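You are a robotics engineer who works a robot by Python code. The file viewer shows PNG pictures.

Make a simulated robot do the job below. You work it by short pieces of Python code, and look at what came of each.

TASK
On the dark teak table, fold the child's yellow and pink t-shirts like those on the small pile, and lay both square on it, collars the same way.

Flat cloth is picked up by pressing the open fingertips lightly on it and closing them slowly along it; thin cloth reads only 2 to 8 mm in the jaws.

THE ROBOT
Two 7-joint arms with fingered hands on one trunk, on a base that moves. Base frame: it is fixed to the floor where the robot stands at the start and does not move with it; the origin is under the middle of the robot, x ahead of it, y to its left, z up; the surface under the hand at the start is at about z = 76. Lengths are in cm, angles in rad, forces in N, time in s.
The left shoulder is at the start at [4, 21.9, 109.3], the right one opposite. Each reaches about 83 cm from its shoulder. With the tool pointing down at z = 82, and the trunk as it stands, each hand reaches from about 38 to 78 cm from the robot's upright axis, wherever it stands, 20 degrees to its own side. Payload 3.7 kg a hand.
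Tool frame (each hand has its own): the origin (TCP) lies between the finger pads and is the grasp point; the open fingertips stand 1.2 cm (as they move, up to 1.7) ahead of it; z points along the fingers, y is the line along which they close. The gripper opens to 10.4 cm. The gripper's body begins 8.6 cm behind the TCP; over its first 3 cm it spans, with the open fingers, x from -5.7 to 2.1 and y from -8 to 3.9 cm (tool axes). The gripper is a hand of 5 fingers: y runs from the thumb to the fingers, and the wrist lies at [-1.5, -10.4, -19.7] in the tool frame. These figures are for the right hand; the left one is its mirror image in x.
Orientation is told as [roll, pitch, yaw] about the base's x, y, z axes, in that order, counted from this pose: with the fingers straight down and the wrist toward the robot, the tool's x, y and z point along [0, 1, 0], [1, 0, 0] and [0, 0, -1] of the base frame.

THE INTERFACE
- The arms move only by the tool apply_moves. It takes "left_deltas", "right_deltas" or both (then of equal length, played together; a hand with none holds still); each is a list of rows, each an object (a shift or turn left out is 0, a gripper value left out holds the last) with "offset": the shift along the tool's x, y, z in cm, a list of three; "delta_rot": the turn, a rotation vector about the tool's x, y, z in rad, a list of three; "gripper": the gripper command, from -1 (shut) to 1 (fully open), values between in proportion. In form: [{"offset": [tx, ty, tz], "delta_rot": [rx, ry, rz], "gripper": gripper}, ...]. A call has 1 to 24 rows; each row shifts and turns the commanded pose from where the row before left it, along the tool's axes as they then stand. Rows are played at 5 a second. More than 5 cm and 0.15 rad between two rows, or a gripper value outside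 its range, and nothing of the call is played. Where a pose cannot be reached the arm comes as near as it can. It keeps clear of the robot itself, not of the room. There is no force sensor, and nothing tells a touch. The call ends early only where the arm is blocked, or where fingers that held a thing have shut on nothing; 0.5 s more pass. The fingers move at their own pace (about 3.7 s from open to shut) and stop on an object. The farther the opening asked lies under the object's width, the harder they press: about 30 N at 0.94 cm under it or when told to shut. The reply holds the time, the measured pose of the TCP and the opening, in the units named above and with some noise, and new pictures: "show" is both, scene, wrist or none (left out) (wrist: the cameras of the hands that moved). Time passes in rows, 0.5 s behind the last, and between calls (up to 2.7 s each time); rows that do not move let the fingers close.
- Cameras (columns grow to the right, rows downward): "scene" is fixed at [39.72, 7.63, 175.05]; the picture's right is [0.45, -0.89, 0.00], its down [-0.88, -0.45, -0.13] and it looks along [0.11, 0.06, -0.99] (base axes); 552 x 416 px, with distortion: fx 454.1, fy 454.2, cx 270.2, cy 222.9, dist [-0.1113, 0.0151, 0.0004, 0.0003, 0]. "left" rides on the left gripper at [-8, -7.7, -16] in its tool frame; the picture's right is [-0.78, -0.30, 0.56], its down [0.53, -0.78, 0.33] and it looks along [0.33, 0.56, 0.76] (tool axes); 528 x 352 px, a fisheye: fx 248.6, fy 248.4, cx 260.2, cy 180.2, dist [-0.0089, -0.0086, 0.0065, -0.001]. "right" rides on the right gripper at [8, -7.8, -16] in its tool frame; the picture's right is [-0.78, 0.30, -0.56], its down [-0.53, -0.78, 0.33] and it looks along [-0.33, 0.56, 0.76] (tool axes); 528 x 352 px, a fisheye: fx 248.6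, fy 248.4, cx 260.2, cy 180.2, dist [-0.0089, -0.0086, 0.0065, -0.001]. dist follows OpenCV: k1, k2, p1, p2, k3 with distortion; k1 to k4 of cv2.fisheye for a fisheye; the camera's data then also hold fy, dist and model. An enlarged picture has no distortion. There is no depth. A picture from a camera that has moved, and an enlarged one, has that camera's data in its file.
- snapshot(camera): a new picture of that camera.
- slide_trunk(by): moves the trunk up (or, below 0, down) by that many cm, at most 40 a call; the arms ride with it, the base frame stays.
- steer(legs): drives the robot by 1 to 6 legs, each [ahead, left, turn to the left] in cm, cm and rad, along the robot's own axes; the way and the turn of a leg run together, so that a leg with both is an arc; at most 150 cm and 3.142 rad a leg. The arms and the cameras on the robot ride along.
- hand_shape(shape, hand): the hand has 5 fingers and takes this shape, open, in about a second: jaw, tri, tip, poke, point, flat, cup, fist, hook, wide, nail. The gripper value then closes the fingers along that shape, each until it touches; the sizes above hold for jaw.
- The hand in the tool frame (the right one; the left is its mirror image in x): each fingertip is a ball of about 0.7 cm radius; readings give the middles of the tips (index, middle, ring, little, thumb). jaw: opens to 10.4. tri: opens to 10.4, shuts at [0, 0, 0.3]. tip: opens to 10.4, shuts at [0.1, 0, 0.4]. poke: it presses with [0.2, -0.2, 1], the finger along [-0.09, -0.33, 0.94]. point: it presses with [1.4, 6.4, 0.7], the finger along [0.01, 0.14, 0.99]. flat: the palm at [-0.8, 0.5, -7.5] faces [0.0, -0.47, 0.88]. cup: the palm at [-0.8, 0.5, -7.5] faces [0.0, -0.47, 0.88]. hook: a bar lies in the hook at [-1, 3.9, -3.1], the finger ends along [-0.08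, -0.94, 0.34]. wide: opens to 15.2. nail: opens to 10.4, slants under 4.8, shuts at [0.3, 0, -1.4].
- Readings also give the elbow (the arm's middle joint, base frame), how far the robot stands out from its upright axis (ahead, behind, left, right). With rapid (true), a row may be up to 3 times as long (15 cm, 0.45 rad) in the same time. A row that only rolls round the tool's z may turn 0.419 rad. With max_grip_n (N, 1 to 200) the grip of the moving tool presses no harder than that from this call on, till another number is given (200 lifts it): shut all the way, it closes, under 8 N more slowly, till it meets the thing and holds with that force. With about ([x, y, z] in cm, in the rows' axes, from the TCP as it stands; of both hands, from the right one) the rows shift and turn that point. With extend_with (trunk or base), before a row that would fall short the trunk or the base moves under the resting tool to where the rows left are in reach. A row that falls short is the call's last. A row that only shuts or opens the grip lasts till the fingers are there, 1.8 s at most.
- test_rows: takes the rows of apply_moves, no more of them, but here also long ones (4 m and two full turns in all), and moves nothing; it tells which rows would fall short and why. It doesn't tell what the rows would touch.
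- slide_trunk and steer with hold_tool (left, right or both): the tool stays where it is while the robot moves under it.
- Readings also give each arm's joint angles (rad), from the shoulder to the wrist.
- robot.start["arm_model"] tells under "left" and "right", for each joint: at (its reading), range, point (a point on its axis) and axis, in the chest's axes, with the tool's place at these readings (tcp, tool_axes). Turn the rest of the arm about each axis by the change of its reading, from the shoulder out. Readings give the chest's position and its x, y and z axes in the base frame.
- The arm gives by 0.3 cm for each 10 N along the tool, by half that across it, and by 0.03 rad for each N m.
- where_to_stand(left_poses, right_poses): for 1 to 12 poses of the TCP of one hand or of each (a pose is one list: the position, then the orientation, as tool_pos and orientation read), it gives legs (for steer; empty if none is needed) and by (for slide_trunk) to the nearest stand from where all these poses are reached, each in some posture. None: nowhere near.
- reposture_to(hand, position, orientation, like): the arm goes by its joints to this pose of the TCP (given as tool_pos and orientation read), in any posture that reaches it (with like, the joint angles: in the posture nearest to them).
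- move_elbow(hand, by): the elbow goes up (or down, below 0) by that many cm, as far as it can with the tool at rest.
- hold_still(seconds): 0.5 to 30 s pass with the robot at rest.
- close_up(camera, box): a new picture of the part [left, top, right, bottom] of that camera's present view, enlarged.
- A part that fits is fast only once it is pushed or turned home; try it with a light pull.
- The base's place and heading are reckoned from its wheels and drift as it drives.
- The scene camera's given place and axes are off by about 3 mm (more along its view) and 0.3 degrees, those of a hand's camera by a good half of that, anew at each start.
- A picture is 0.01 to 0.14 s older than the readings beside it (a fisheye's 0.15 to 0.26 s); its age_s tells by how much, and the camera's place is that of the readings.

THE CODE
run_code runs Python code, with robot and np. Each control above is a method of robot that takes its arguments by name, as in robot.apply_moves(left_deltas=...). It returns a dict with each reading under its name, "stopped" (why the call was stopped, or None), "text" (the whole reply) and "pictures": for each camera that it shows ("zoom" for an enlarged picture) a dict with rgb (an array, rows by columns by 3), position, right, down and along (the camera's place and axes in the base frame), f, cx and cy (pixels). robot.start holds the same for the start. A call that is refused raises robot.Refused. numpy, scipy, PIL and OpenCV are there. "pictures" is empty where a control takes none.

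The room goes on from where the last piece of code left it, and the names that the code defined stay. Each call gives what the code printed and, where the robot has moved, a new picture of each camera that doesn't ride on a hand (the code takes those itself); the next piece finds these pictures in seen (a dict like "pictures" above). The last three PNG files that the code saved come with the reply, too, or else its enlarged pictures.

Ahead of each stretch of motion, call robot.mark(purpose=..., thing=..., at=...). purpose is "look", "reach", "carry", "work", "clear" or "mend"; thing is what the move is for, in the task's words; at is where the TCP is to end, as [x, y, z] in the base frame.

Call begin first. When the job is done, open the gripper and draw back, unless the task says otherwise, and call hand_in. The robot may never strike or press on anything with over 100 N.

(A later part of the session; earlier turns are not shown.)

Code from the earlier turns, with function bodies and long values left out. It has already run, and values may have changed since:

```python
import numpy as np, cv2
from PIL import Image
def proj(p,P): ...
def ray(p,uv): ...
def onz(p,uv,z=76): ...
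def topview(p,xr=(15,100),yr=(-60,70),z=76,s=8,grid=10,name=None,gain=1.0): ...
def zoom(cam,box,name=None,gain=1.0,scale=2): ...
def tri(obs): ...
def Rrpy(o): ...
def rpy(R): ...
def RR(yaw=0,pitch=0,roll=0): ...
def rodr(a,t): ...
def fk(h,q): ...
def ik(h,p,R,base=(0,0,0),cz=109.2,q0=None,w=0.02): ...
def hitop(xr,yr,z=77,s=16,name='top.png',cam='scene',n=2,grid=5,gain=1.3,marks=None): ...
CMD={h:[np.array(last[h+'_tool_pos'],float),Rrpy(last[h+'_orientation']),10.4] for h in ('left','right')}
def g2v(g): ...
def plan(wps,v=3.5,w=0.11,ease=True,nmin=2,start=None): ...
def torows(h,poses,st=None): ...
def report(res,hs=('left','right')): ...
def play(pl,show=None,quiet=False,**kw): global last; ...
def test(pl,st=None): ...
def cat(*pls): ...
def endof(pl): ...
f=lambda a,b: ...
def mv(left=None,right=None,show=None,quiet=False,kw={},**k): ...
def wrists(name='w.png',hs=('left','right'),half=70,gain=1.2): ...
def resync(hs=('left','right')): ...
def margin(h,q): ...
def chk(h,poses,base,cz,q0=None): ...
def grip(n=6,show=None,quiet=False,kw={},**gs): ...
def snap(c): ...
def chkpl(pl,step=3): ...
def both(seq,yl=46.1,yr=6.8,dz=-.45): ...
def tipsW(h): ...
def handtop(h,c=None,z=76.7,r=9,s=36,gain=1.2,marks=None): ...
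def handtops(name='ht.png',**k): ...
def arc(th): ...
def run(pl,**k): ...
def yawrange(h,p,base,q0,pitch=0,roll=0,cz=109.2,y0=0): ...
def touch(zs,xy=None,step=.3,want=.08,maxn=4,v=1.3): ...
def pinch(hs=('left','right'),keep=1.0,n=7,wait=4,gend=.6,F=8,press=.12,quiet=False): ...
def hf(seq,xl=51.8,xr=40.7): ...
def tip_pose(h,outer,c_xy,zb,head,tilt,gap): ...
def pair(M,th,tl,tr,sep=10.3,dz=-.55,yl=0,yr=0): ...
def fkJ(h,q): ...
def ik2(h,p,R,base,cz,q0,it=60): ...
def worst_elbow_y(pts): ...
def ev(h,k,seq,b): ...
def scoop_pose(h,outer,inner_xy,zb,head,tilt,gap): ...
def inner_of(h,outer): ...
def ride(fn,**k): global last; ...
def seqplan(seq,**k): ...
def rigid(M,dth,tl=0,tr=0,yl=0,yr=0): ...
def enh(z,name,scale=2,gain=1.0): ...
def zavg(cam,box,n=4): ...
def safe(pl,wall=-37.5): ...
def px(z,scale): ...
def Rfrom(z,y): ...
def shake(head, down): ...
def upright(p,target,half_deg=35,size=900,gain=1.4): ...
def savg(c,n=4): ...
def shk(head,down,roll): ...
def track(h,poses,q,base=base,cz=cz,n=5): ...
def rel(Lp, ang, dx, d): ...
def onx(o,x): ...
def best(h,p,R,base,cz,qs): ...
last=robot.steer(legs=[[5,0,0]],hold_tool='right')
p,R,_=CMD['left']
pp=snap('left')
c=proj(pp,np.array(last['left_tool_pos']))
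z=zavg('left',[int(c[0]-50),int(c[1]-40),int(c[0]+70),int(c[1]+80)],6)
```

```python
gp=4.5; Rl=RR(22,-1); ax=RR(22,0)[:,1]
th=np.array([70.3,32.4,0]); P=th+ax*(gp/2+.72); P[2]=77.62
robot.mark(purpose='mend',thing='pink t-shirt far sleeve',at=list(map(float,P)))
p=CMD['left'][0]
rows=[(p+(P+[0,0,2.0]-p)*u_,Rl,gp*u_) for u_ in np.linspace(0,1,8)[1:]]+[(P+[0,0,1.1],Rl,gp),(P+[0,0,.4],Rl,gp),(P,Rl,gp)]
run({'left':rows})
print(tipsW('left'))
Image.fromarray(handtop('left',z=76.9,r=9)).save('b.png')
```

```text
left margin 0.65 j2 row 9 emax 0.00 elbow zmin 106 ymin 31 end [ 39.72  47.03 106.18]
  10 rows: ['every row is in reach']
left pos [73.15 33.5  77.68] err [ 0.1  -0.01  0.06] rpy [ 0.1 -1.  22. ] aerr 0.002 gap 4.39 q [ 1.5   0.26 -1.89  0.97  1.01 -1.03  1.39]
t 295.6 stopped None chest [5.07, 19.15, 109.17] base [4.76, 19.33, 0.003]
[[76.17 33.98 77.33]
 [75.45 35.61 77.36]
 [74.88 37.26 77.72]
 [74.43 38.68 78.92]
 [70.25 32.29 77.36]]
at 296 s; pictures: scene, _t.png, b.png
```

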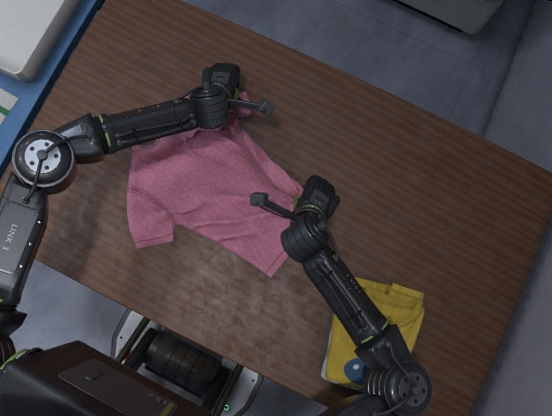

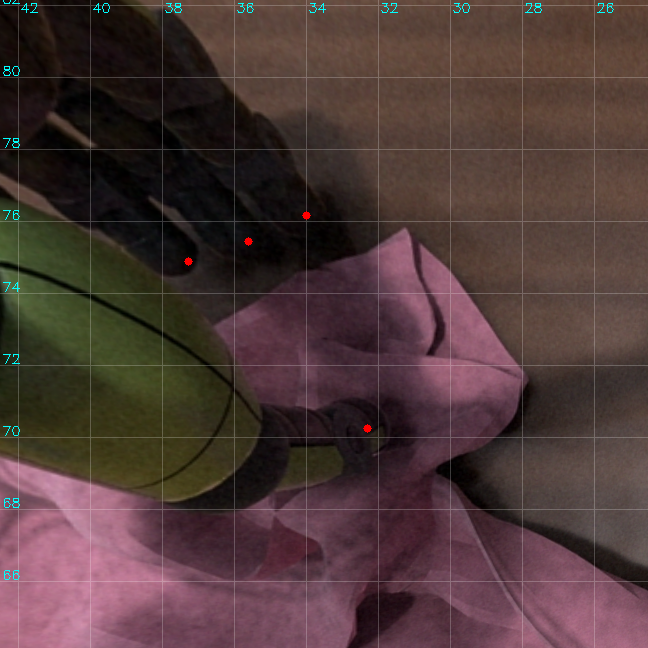

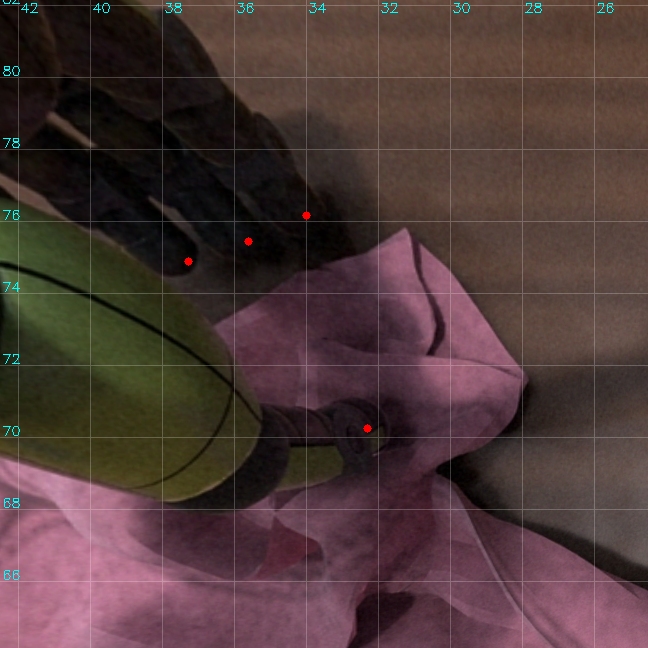

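```python
CMD['left'][0]=CMD['left'][0].copy()
p,R,g_=CMD['left']; n=9
rows=[(p+[0,0,-.1]-ax*.15*(g_-max(g_*(1-u_),.6))/2,R,g_*(1-u_)) for u_ in np.linspace(0,1,n+1)[1:]]
play({'left':rows+[rows[-1]]*4},max_grip_n=8)
print(last['left_fingertips'])
pp=snap('left'); c=proj(pp,np.array(last['left_tool_pos']))
z=zavg('left',[int(c[0]-50),int(c[1]-40),int(c[0]+70),int(c[1]+80)],6); enh(z,'a.png',2,1.4)
```

```text
left pos [72.82 33.36 77.56] err [ 0.04 -0.04  0.04] rpy [ 0.2 -1.  22. ] aerr 0.003 gap 0.87 q [ 1.5   0.26 -1.91  0.99  1.02 -1.02  1.41]
t 299.4 stopped None chest [5.05, 19.15, 109.24] base [4.76, 19.33, 0.003]
[[-0.64, 0.98, 0.34], [1.06, 1.12, 0.36], [2.71, 0.63, -0.02], [4.28, 0.88, -1.17], [-0.14, -0.65, 0.09]]
at 299 s; pictures: scene, a.png
```

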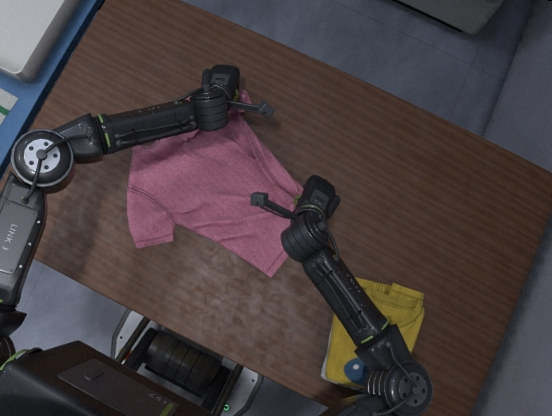

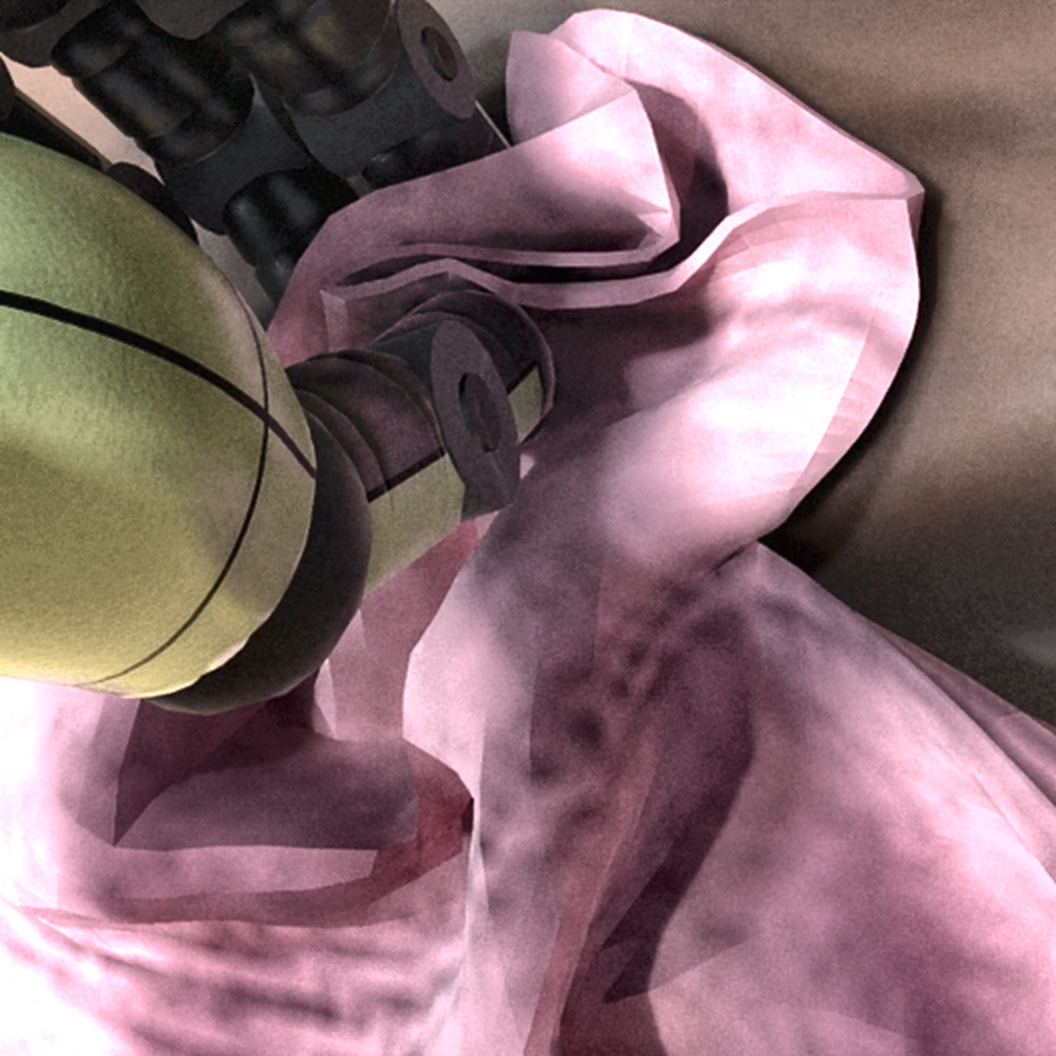

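```python
robot.mark(purpose='work',thing='pink t-shirt: fold the far side in',at=[77.3,33.6,80.3])
run(plan({'left':[((74.2,33.5,79.3),RR(20,-6),0),((77.3,33.6,80.3),RR(16,-14),0)]},v=1.4,w=.08))
print(last['left_fingertips'])
hitop((28,82),(-2,54),76.6,19,'a.png'); 
hitop((52,82),(16,48),76.9,32,'b.png',cam='left',n=1,grid=2);
```

```text
left margin 0.61 j3 row 4 emax 0.00 elbow zmin 107 ymin 31 end [ 39.84  46.67 106.78]
  5 rows: ['every row is in reach']
left pos [77.32 33.54 80.25] err [ 0.02 -0.06 -0.05] rpy [  0.  -14.2  15.8] aerr 0.005 gap 0.72 q [ 1.51  0.25 -1.95  0.98  0.77 -0.89  1.5 ]
t 301.1 stopped None chest [5.09, 19.16, 109.24] base [4.76, 19.33, 0.003]
[[-0.53, 1.13, 0.27], [0.94, 1.0, 0.31], [2.71, 0.61, 0.0], [4.28, 0.77, -1.28], [-0.06, -0.54, 0.2]]
at 301 s; pictures: scene, a.png, b.png
```

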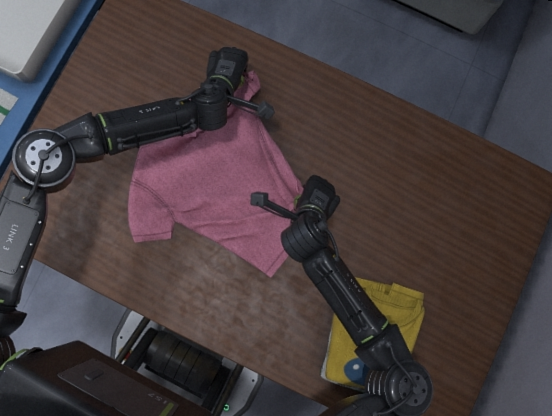

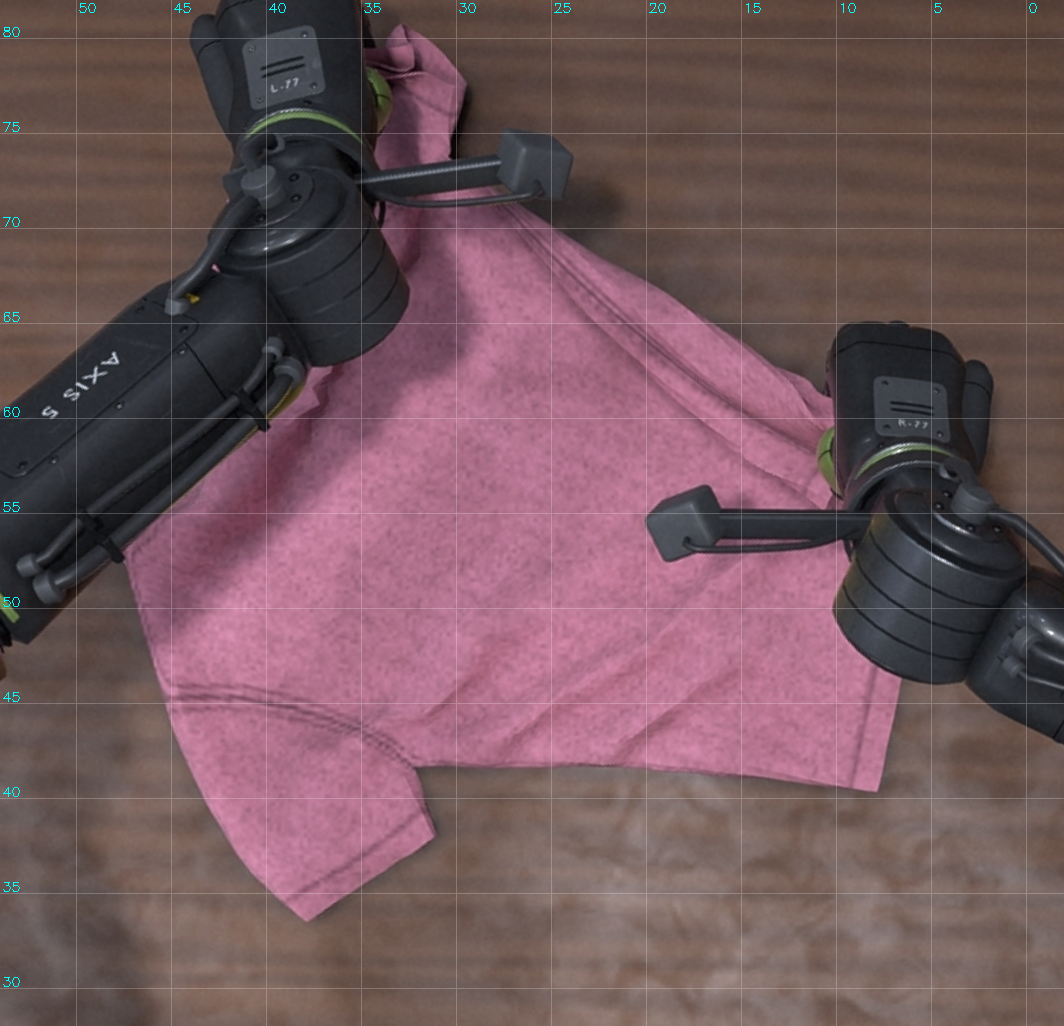

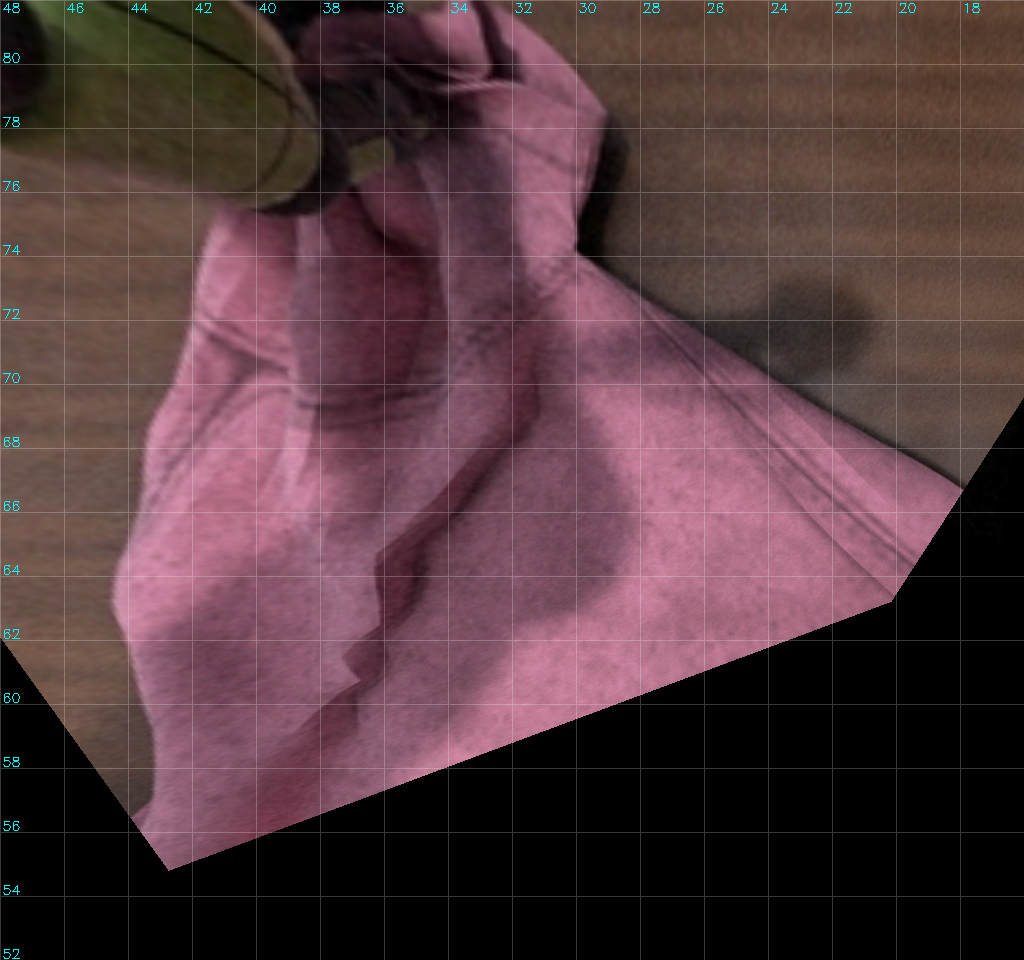

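```python
cx=66.9; wp=[]
for ang,rad,yy,yaw,pit in [(45,11.0,33.8,12,-16),(80,10.9,34.1,8,-22),(115,10.7,34.4,4,-28),(150,10.3,34.7,0,-33)]:
    a=np.radians(ang); wp.append(((cx+rad*np.cos(a),yy,76.8+rad*np.sin(a)),RR(yaw,pit),0))
print([np.round(w[0],1) for w in wp])
robot.mark(purpose='work',thing='pink t-shirt: fold the far side in',at=[57.2,34.7,79.5])
run(plan({'left':wp},v=2.2,w=.1))
hitop((28,82),(-2,54),76.9,19,'a.png'); 
wrists('w.png',half=90)
```

```text
[array([74.7, 33.8, 84.6]), array([68.8, 34.1, 87.5]), array([62.4, 34.4, 86.5]), array([58. , 34.7, 82. ])]
  left margin 0.43 j4 row 12 emax 0.00 elbow zmin 107 ymin 31 end [ 32.81  61.51 106.53]
  13 rows: ['every row is in reach']
left pos [57.93 34.63 81.85] err [-0.05 -0.07 -0.1 ] rpy [  0.  -33.1   0.3] aerr 0.005 gap 0.72 q [ 1.53  0.74 -2.13  2.09 -0.09 -1.32  2.  ]
t 304.4 stopped None chest [5.03, 19.21, 109.12] base [4.76, 19.33, 0.003]
at 305 s; pictures: scene, a.png, w.png
```

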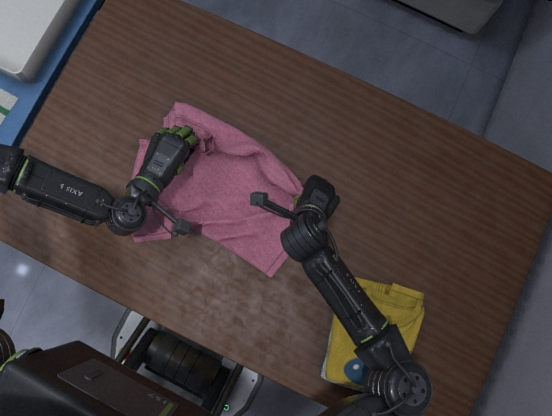

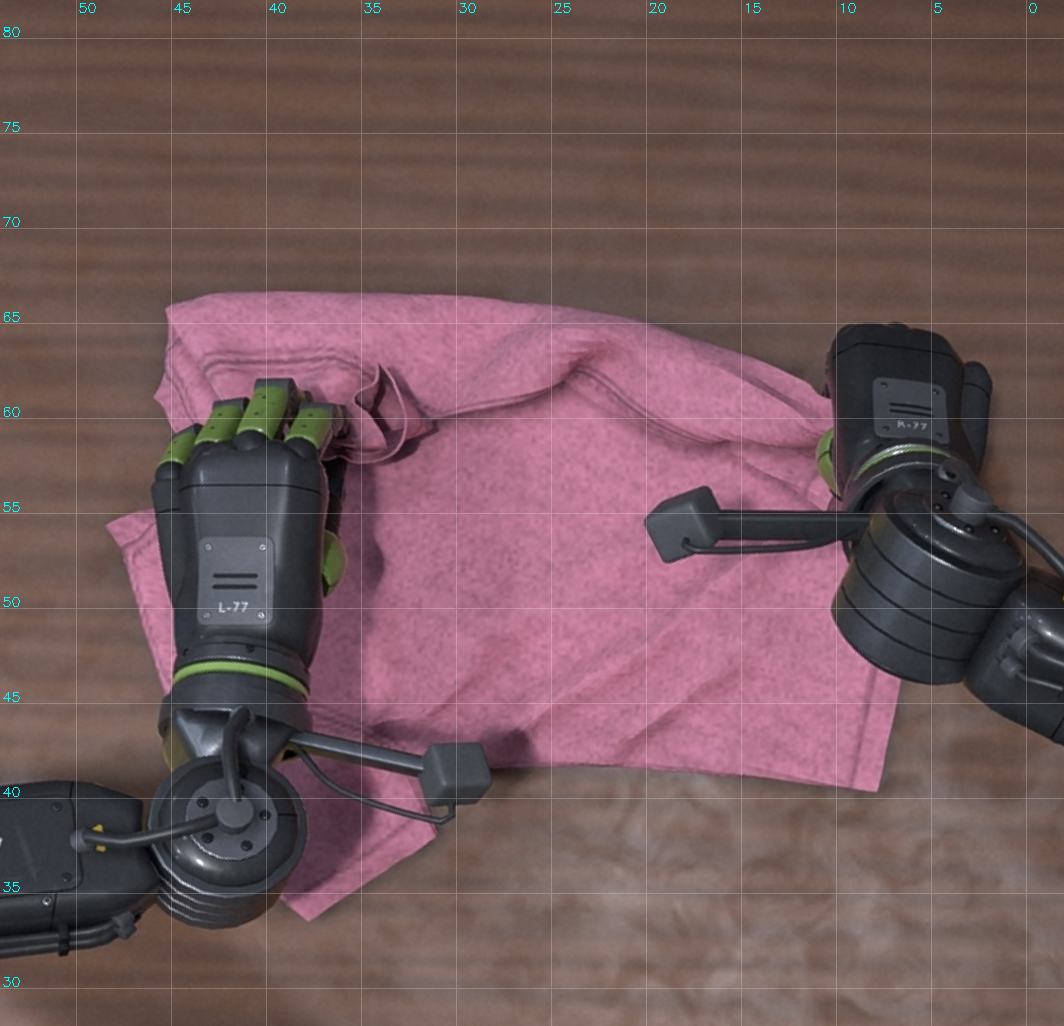

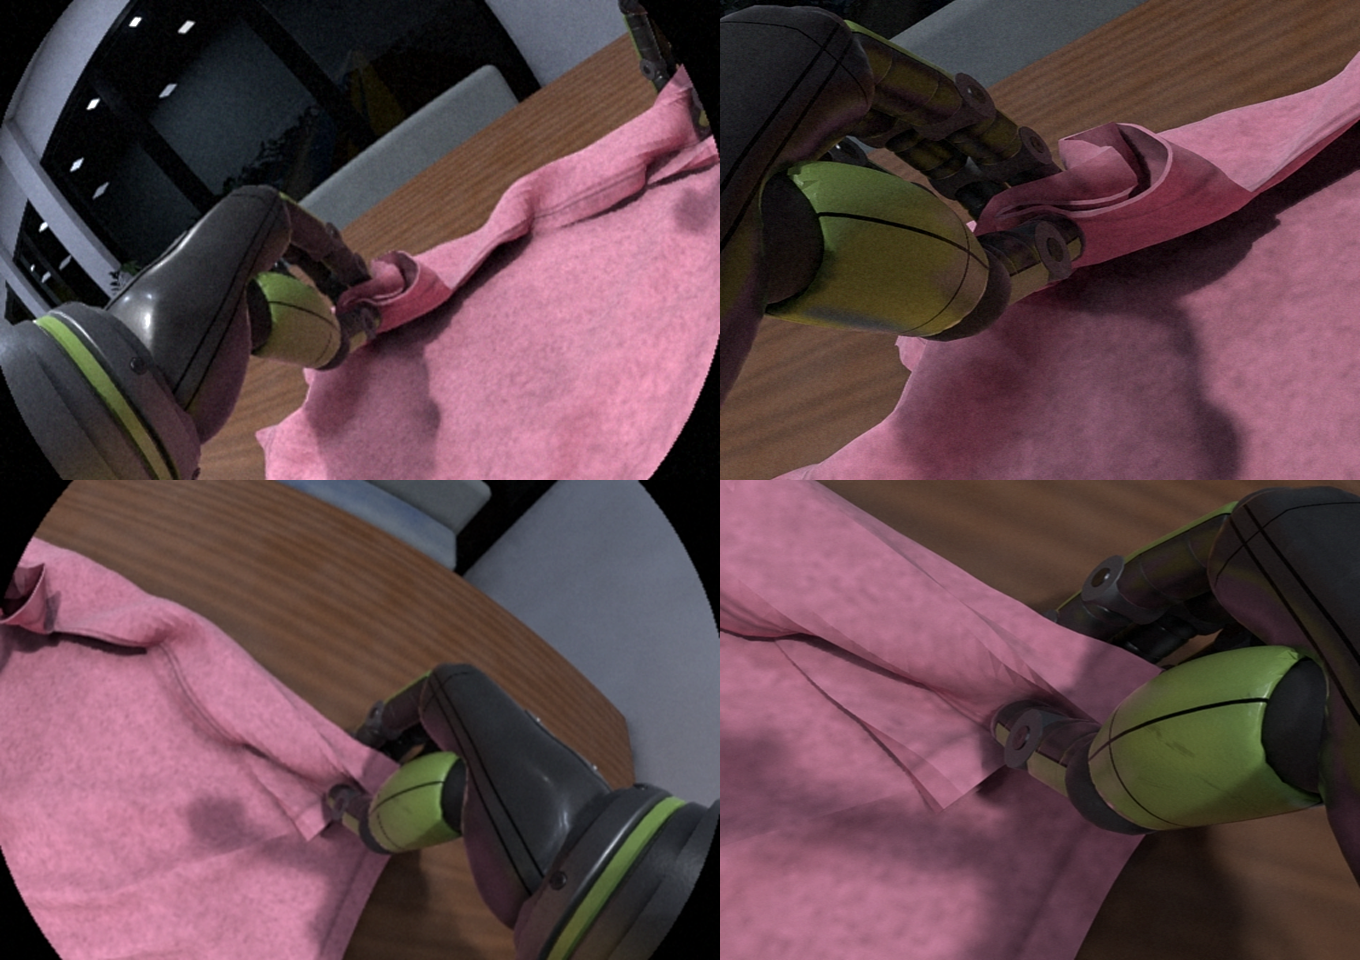

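```python
robot.mark(purpose='work',thing='pink t-shirt: fold the far side in',at=[57.9,35.2,79.6])
pr_,Rr,_=CMD['right']; n=9
pL,RL,_=CMD['left']
rowsR=[]; rowsL=[]
for u_ in np.linspace(0,1,n+1)[1:]:
    gg=5.4*u_; rowsR.append((pr_+Rr[:,1]*max(gg-.8,0)/2+np.array([0,0,.25*u_]),Rr,gg))
    w_=min(1,u_*1.8); rowsL.append((pL+(np.array([57.8,35.3,79.7])-pL)*w_,RL,0))
run({'left':rowsL,'right':rowsR})
print(tipsW('right'))
wrists('w.png',('right',),half=90)
hitop((46,72),(-2,26),77.2,36,'b.png',cam='right',n=1,grid=2);
hitop((28,82),(-2,54),76.9,19,'a.png'); 
```

```text
left margin 0.41 j3 row 5 emax 0.00 elbow zmin 106 ymin 36 end [ 33.04  61.19 106.01]
  right margin 0.75 j6 row 0 emax 0.00 elbow zmin 99 ymin -20 end [ 34.15 -18.88  98.78]
  9 rows: ['every row is in reach']
left pos [57.77 35.22 79.66] err [-0.03 -0.08 -0.04] rpy [  0.  -33.    0.3] aerr 0.005 gap 0.72 q [ 1.49  0.73 -2.16  2.06 -0.15 -1.3   2.04]
right pos [60.9   8.4  78.39] err [ 0.06 -0.05  0.02] rpy [ 7.9  3.  -5. ] aerr 0.001 gap 5.26 q [ 1.16  0.6  -1.36  1.66  0.73 -1.22  1.25]
t 306.9 stopped None chest [5.03, 19.21, 109.22] base [4.76, 19.33, 0.003]
[[64.27  8.69 77.84]
 [64.19  7.08 77.68]
 [64.03  5.3  77.86]
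 [64.23  3.81 78.86]
 [57.49  8.69 78.27]]
at 307 s; pictures: scene, w.png, b.png, a.png
```

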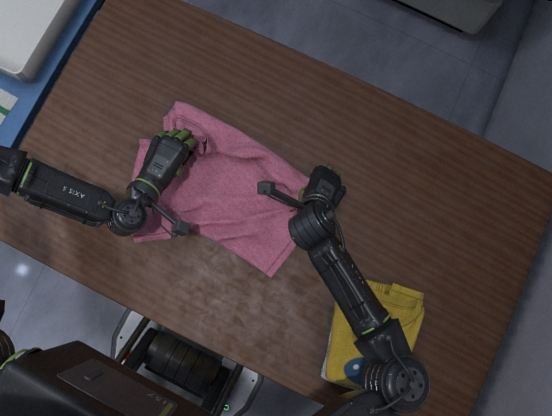

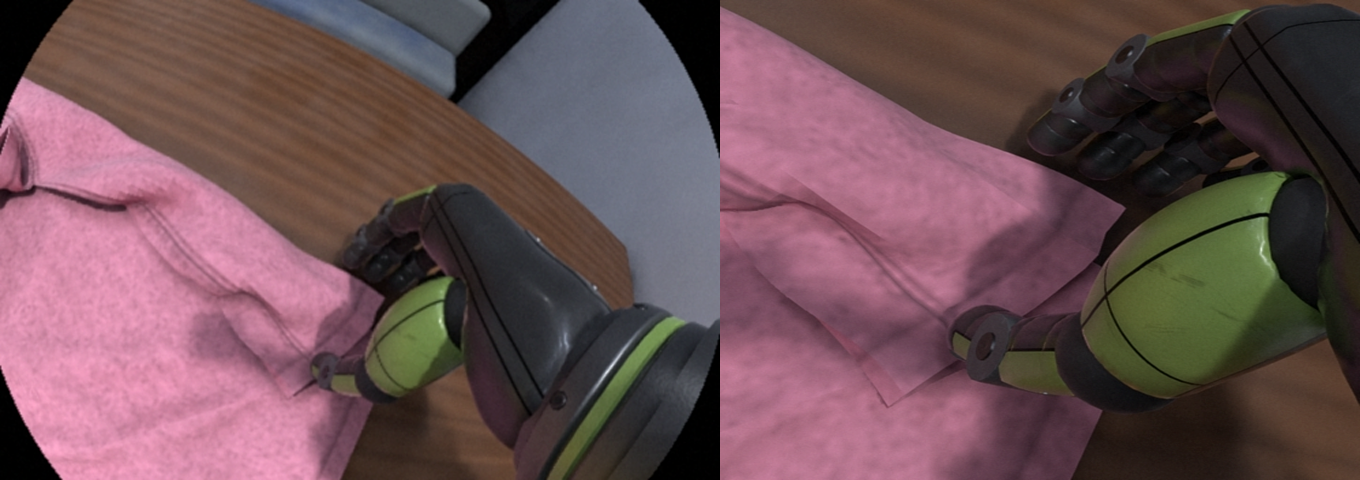

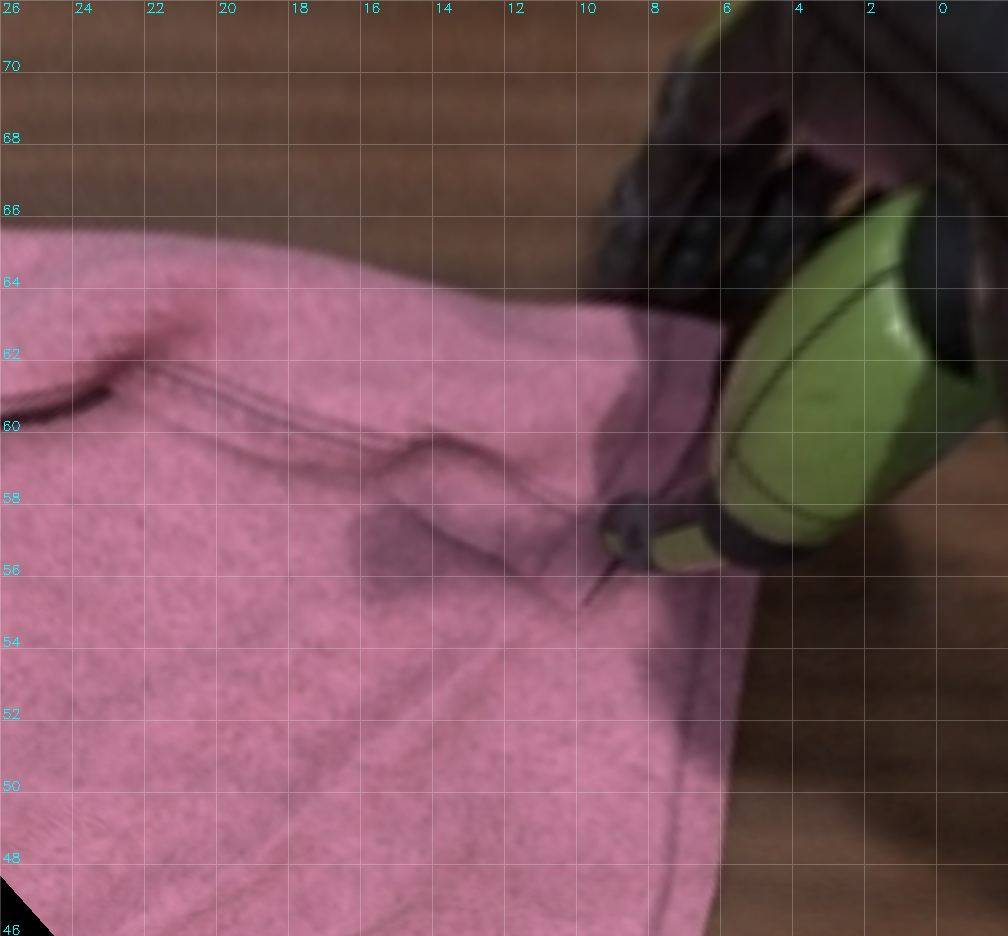

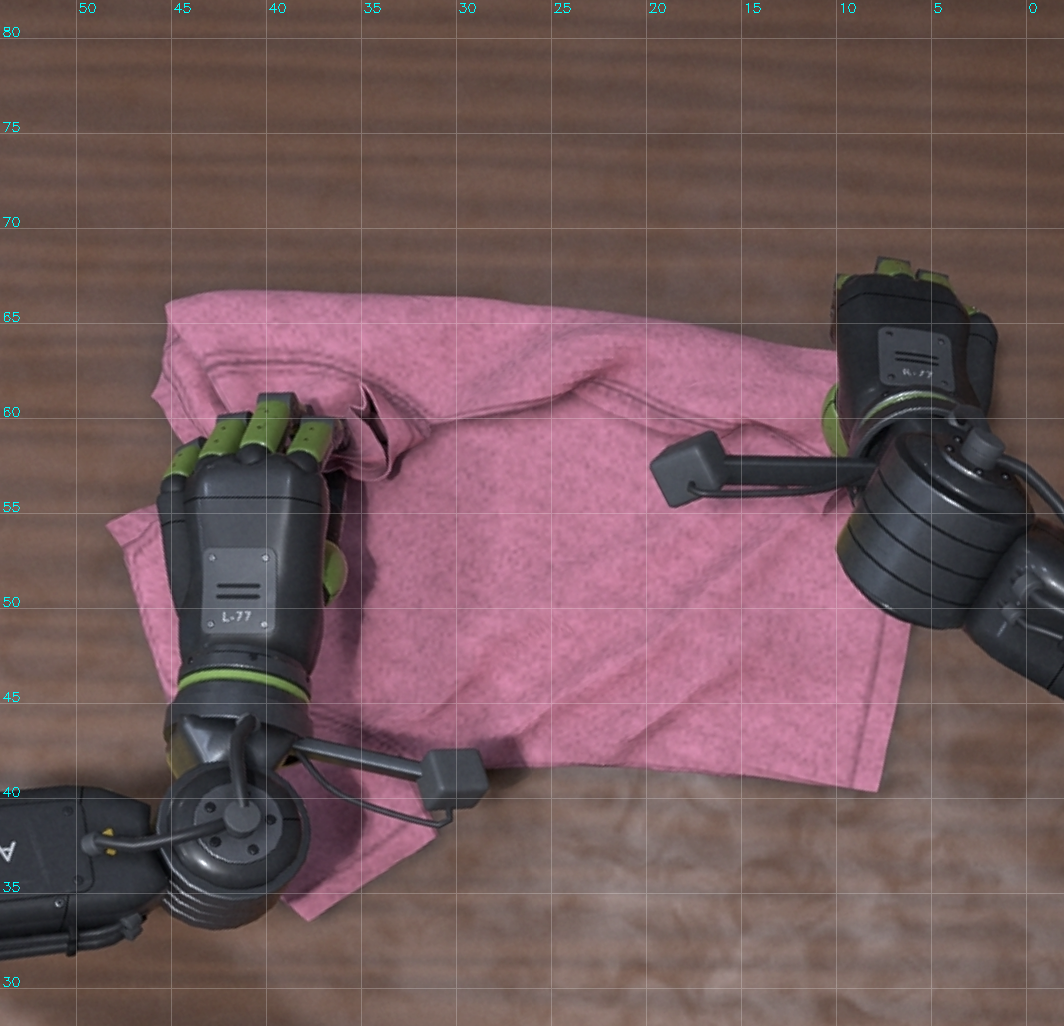

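```python
A=tip_pose('right','thumb',(57.9,9.2),76.45,-5,10,5.2)
B=tip_pose('right','thumb',(57.6,6.0),76.45,-5,13,5.0)
robot.mark(purpose='work',thing='pink t-shirt: smooth the far flap',at=list(map(float,B[0])))
run(plan({'right':[(A[0]+[.3,0,.9],A[1],5.3),A,B]},v=1.1,w=.09))
print(tipsW('right'))
hitop((46,72),(-2,30),77.0,32,'b.png',cam='right',n=1,grid=2);
hitop((28,82),(-2,54),76.9,19,'a.png'); 
```

```text
right margin 0.69 j6 row 3 emax 0.00 elbow zmin 98 ymin -20 end [ 32.62 -20.46  97.87]
  8 rows: ['every row is in reach']
right pos [60.75  5.67 78.11] err [ 0.08 -0.06 -0.01] rpy [  0.1 -12.7  -4.9] aerr 0.006 gap 5.07 q [ 1.13  0.66 -1.46  1.83  0.33 -1.28  1.42]
t 309.0 stopped None chest [4.99, 19.21, 109.06] base [4.76, 19.33, 0.003]
[[63.98  5.97 78.44]
 [63.85  4.23 78.43]
 [63.66  2.55 78.85]
 [63.51  1.2  80.09]
 [57.61  5.9  77.09]]
at 311 s; pictures: scene, b.png, a.png
```

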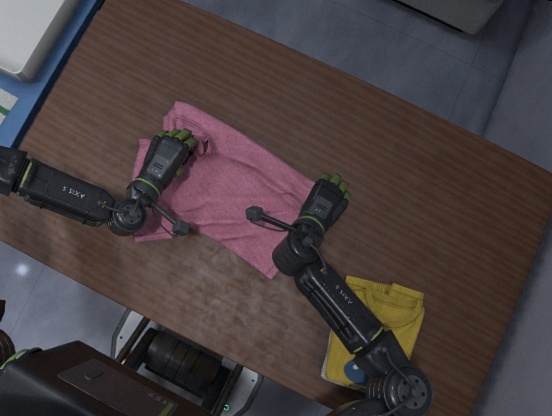

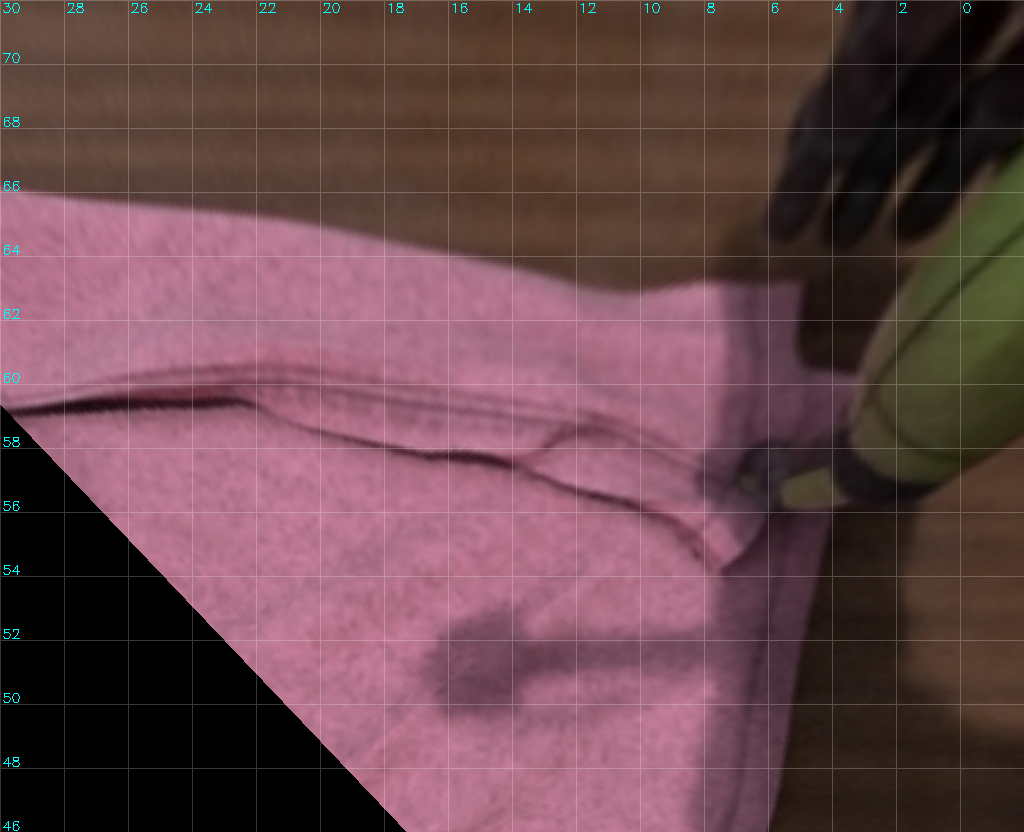

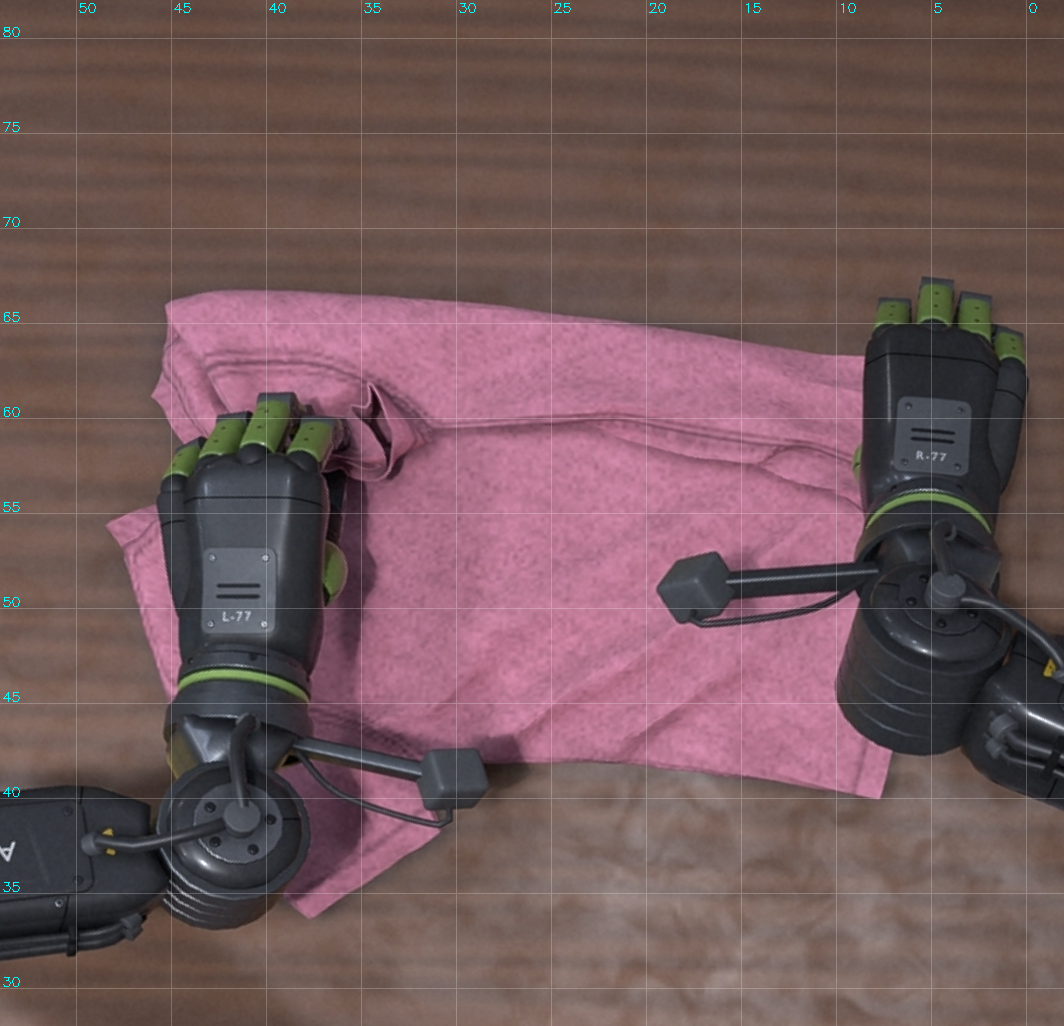

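```python
b=last['robot x, y, heading']; base=(b[0],b[1],np.degrees(b[2])); cz=last['chest position'][2]
ql=np.array(last['left_joint angles']); qr=np.array(last['right_joint angles'])
track('left',[(CMD['left'][0],CMD['left'][1]),((53,36,85),RR(-10,-20)),((46,36,87),RR(-75,0)),((37.5,34.5,83),RR(-147,0)),((37.5,34.5,77.6),RR(-147,0)),((49,35,88),RR(-160,15)),((61,35,80),RR(-165,30))],ql,base,cz)
track('right',[(CMD['right'][0],CMD['right'][1]),((57,4,84),RR(20,-8)),((49,6,86),RR(90,0)),((41.5,9.5,82),RR(172,0)),((41.5,9.5,77),RR(172,0)),((46,9.3,81),RR(172,12)),((51,9,78.5),RR(172,25))],qr,base,cz)
```

```text
left [53 36 85] e0.0 m0.25/j4 elbow [ 29.  65. 113.] q [ 1.8   0.93 -2.2   2.26  0.24 -1.    1.75]
   left [46 36 87] e0.0 m0.27/j4 elbow [ 26.  67. 115.] q [ 1.96  1.02 -2.15  1.99  2.05 -0.7  -0.63]
   left [38. 34. 83.] e0.0 m0.49/j3 elbow [ 32.  62. 112.] q [ 1.72  0.79 -1.98  1.89  2.26 -1.27 -1.71]
   left [38. 34. 78.] e0.0 m0.54/j3 elbow [ 33.  62. 109.] q [ 1.61  0.76 -2.03  1.84  2.19 -1.19 -1.76]
   left [49 35 88] e0.0 m0.53/j6 elbow [ 35.  57. 116.] q [ 1.83  0.58 -1.94  1.58  2.16 -1.48 -1.93]
   left [61 35 80] e0.0 m0.56/j6 elbow [ 39.  51. 111.] q [ 1.67  0.37 -2.    1.18  1.92 -1.31 -2.16]
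   right [57  4 84] e0.0 m0.54/j4 elbow [ 29. -26. 103.] q [ 1.29  0.91 -1.46  1.97  0.78 -0.98  0.91]
   right [49  6 86] e0.0 m0.55/j4 elbow [ 30. -26. 106.] q [ 1.44  0.88 -1.5   1.76  1.93 -1.07 -0.8 ]
   right [42. 10. 82.] e0.0 m0.34/j6 elbow [ 38. -16. 105.] q [ 1.44  0.49 -1.62  1.59  2.06 -1.67 -1.89]
   right [42. 10. 77.] e0.0 m0.35/j6 elbow [ 37. -15. 103.] q [ 1.36  0.47 -1.66  1.54  1.99 -1.61 -1.95]
   right [46.  9. 81.] e0.0 m0.40/j6 elbow [ 38. -15. 106.] q [ 1.47  0.47 -1.64  1.58  1.89 -1.6  -1.9 ]
   right [51.  9. 78.] e0.0 m0.43/j6 elbow [ 38. -15. 106.] q [ 1.47  0.45 -1.69  1.56  1.68 -1.47 -1.91]
at 311 s; pictures: none, as the robot has not moved
```

```python
pL,RL,_=CMD['left']; pR,RRr,gR=CMD['right']
robot.mark(purpose='clear',thing='pink t-shirt far flap',at=[53,35.5,84])
rowsL=[];rowsR=[]
for i,gg in enumerate((.9,1.7,2.4,3.0,3.3)):
    rowsL.append((pL+RL[:,1]*max(gg-.7,0)/2*.9,RL,gg)); rowsR.append((pR+np.array([0,0,.7*(i+1)]),RRr,gR))
pl0={'left':rowsL,'right':rowsR}
pl1=plan({'left':[((54.5,35.5,82.5),RR(-4,-28),3.6),((46,36,87.5),RR(-70,-3),4.0),((38,34.6,85),RR(-147,0),4.2)],
          'right':[((57,5,84.5),RR(18,-8),4.8),((49,6.5,86.5),RR(92,0),4.4),((41.5,9.3,84),RR(172,0),4.2)]},v=3,w=.128,start=endof(pl0))
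pl=cat(pl0,pl1); print(safe(pl))
play(pl0,quiet=True)
robot.mark(purpose='reach',thing='pink t-shirt near sleeve and near hem corner',at=[37.5,34.5,77.6])
play(pl1)
hitop((28,74),(-2,54),76.9,19,'a.png'); 
Image.fromarray(np.hstack([handtop('left',c=np.array([38,35]),z=76.6,r=9),handtop('right',c=np.array([42,10]),z=76.0,r=9)])).save('b.png')
```

```text
left margin 0.05 j3 row 15 emax 0.00 elbow zmin 106 ymin 37 end [ 31.9   62.34 113.28]
  right margin 0.21 j6 row 32 emax 0.00 elbow zmin 98 ymin -28 end [ 37.07 -15.89 102.92]
  33 rows: ['every row is in reach']
True
left pos [37.99 34.59 84.94] err [-0.01 -0.01 -0.06] rpy [   0.1   -0.1 -147. ] aerr 0.002 gap 4.24 q [ 1.76  0.8  -1.96  1.9   2.29 -1.31 -1.69]
right pos [41.49  9.22 83.96] err [-0.01 -0.08 -0.04] rpy [  0.   -0.2 172.1] aerr 0.004 gap 4.26 q [ 1.37  0.5  -1.46  1.62  2.02 -1.78 -1.82]
t 319.2 stopped None chest [5.0, 19.23, 109.09] base [4.76, 19.33, 0.003]
at 319 s; pictures: scene, a.png, _t.png, b.png
```

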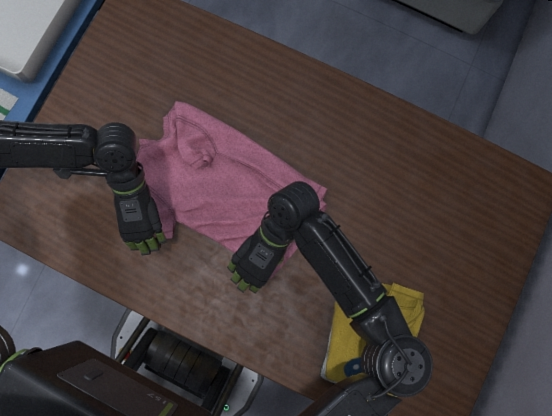

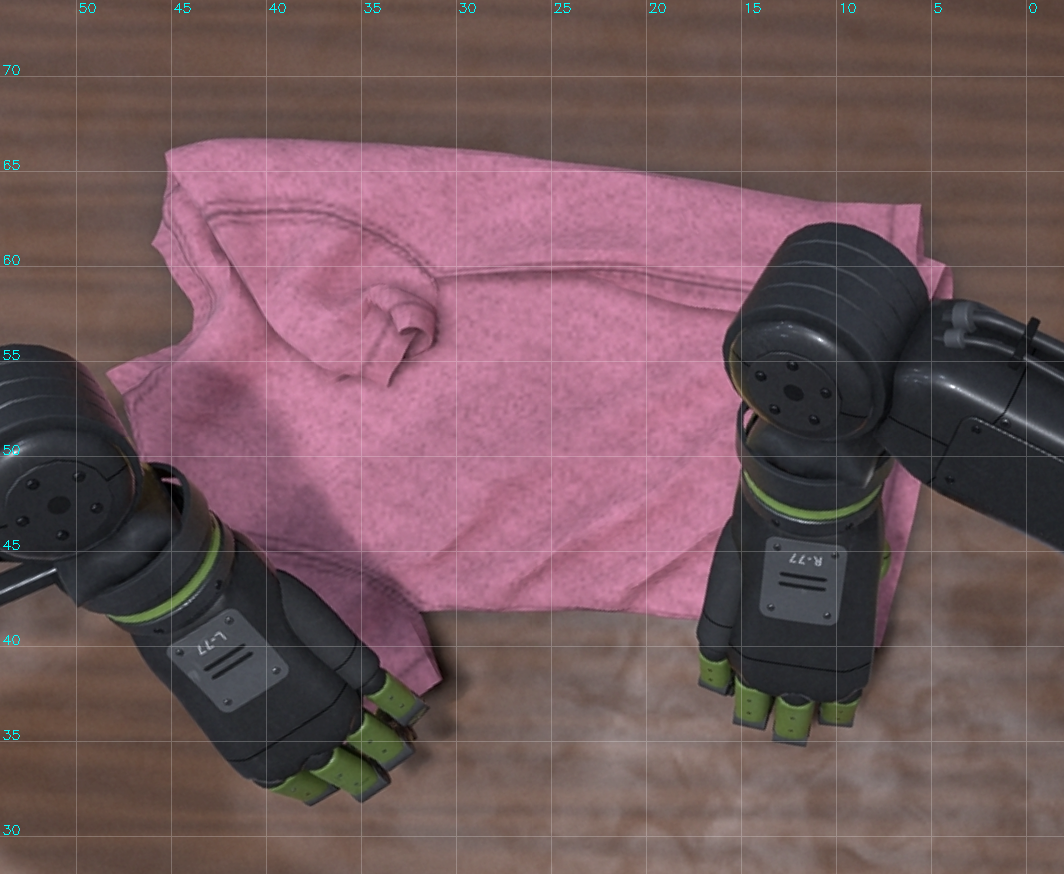

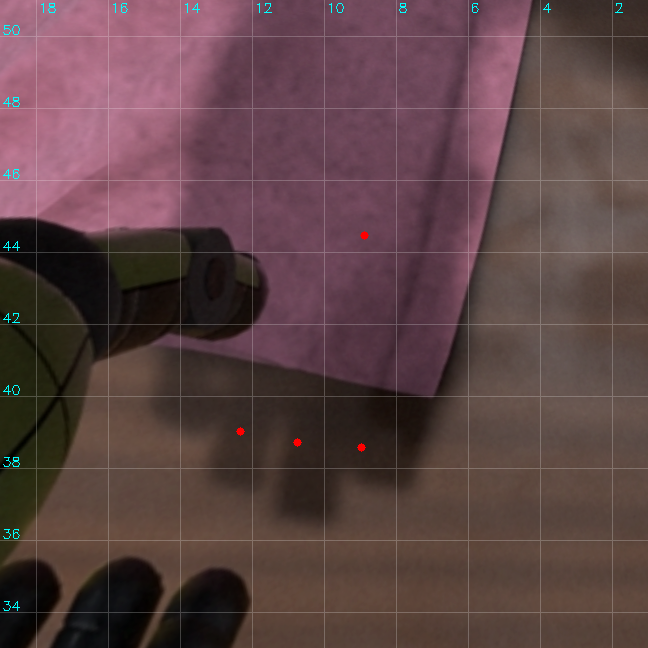

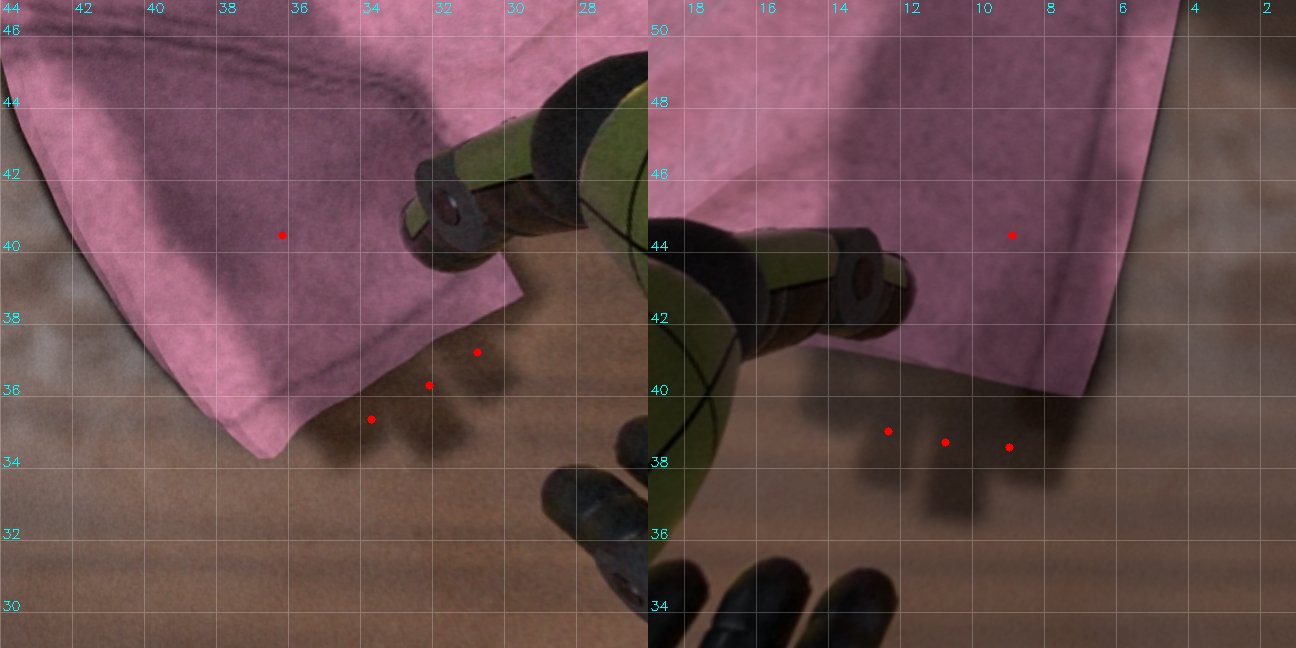

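```python
PL=np.array([36.45,34.65,77.75]); PR=np.array([40.8,9.25,77.2]); RL=RR(-147,-1); RRt=RR(171,-1)
robot.mark(purpose='reach',thing='pink t-shirt near sleeve and near hem corner',at=list(map(float,PL)))
pl=plan({'left':[(PL+[0,0,1.2],RL,4.2)],'right':[(PR+[0,0,1.2],RRt,4.2)]},v=2.2)
for dz in (.5,0): pl['left'].append((PL+[0,0,dz],RL,4.2)); pl['right'].append((PR+[0,0,dz],RRt,4.2))
run(pl)
print(tipsW('left'),tipsW('right'))
Image.fromarray(np.hstack([handtop('left',z=76.6,r=8),handtop('right',z=76.0,r=8)])).save('b.png')
wrists('w.png',half=60,gain=1.6)
```

```text
left margin 0.54 j3 row 5 emax 0.00 elbow zmin 109 ymin 39 end [ 32.44  62.14 109.38]
  right margin 0.24 j6 row 0 emax 0.00 elbow zmin 100 ymin -16 end [ 36.41 -15.76 100.26]
  6 rows: ['every row is in reach']
left pos [36.44 34.53 77.79] err [-0.01 -0.12  0.04] rpy [  -0.1   -1.2 -146.8] aerr 0.005 gap 4.26 q [ 1.61  0.78 -2.03  1.88  2.19 -1.18 -1.75]
right pos [40.88  9.2  77.17] err [ 0.08 -0.05 -0.03] rpy [  0.1  -1.  170.9] aerr 0.003 gap 4.26 q [ 1.26  0.49 -1.54  1.56  1.92 -1.68 -1.9 ]
t 321.4 stopped None chest [5.01, 19.25, 109.49] base [4.76, 19.33, 0.003]
[[33.8  33.6  77.5 ]
 [34.75 32.   77.44]
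 [35.67 30.68 77.82]
 [36.2  29.43 79.06]
 [38.89 36.11 77.46]] [[37.96  9.01 76.8 ]
 [38.14 10.76 76.81]
 [38.47 12.36 77.19]
 [38.55 13.95 78.41]
 [43.85  8.81 76.86]]
at 322 s; pictures: scene, _t.png, b.png, w.png
```

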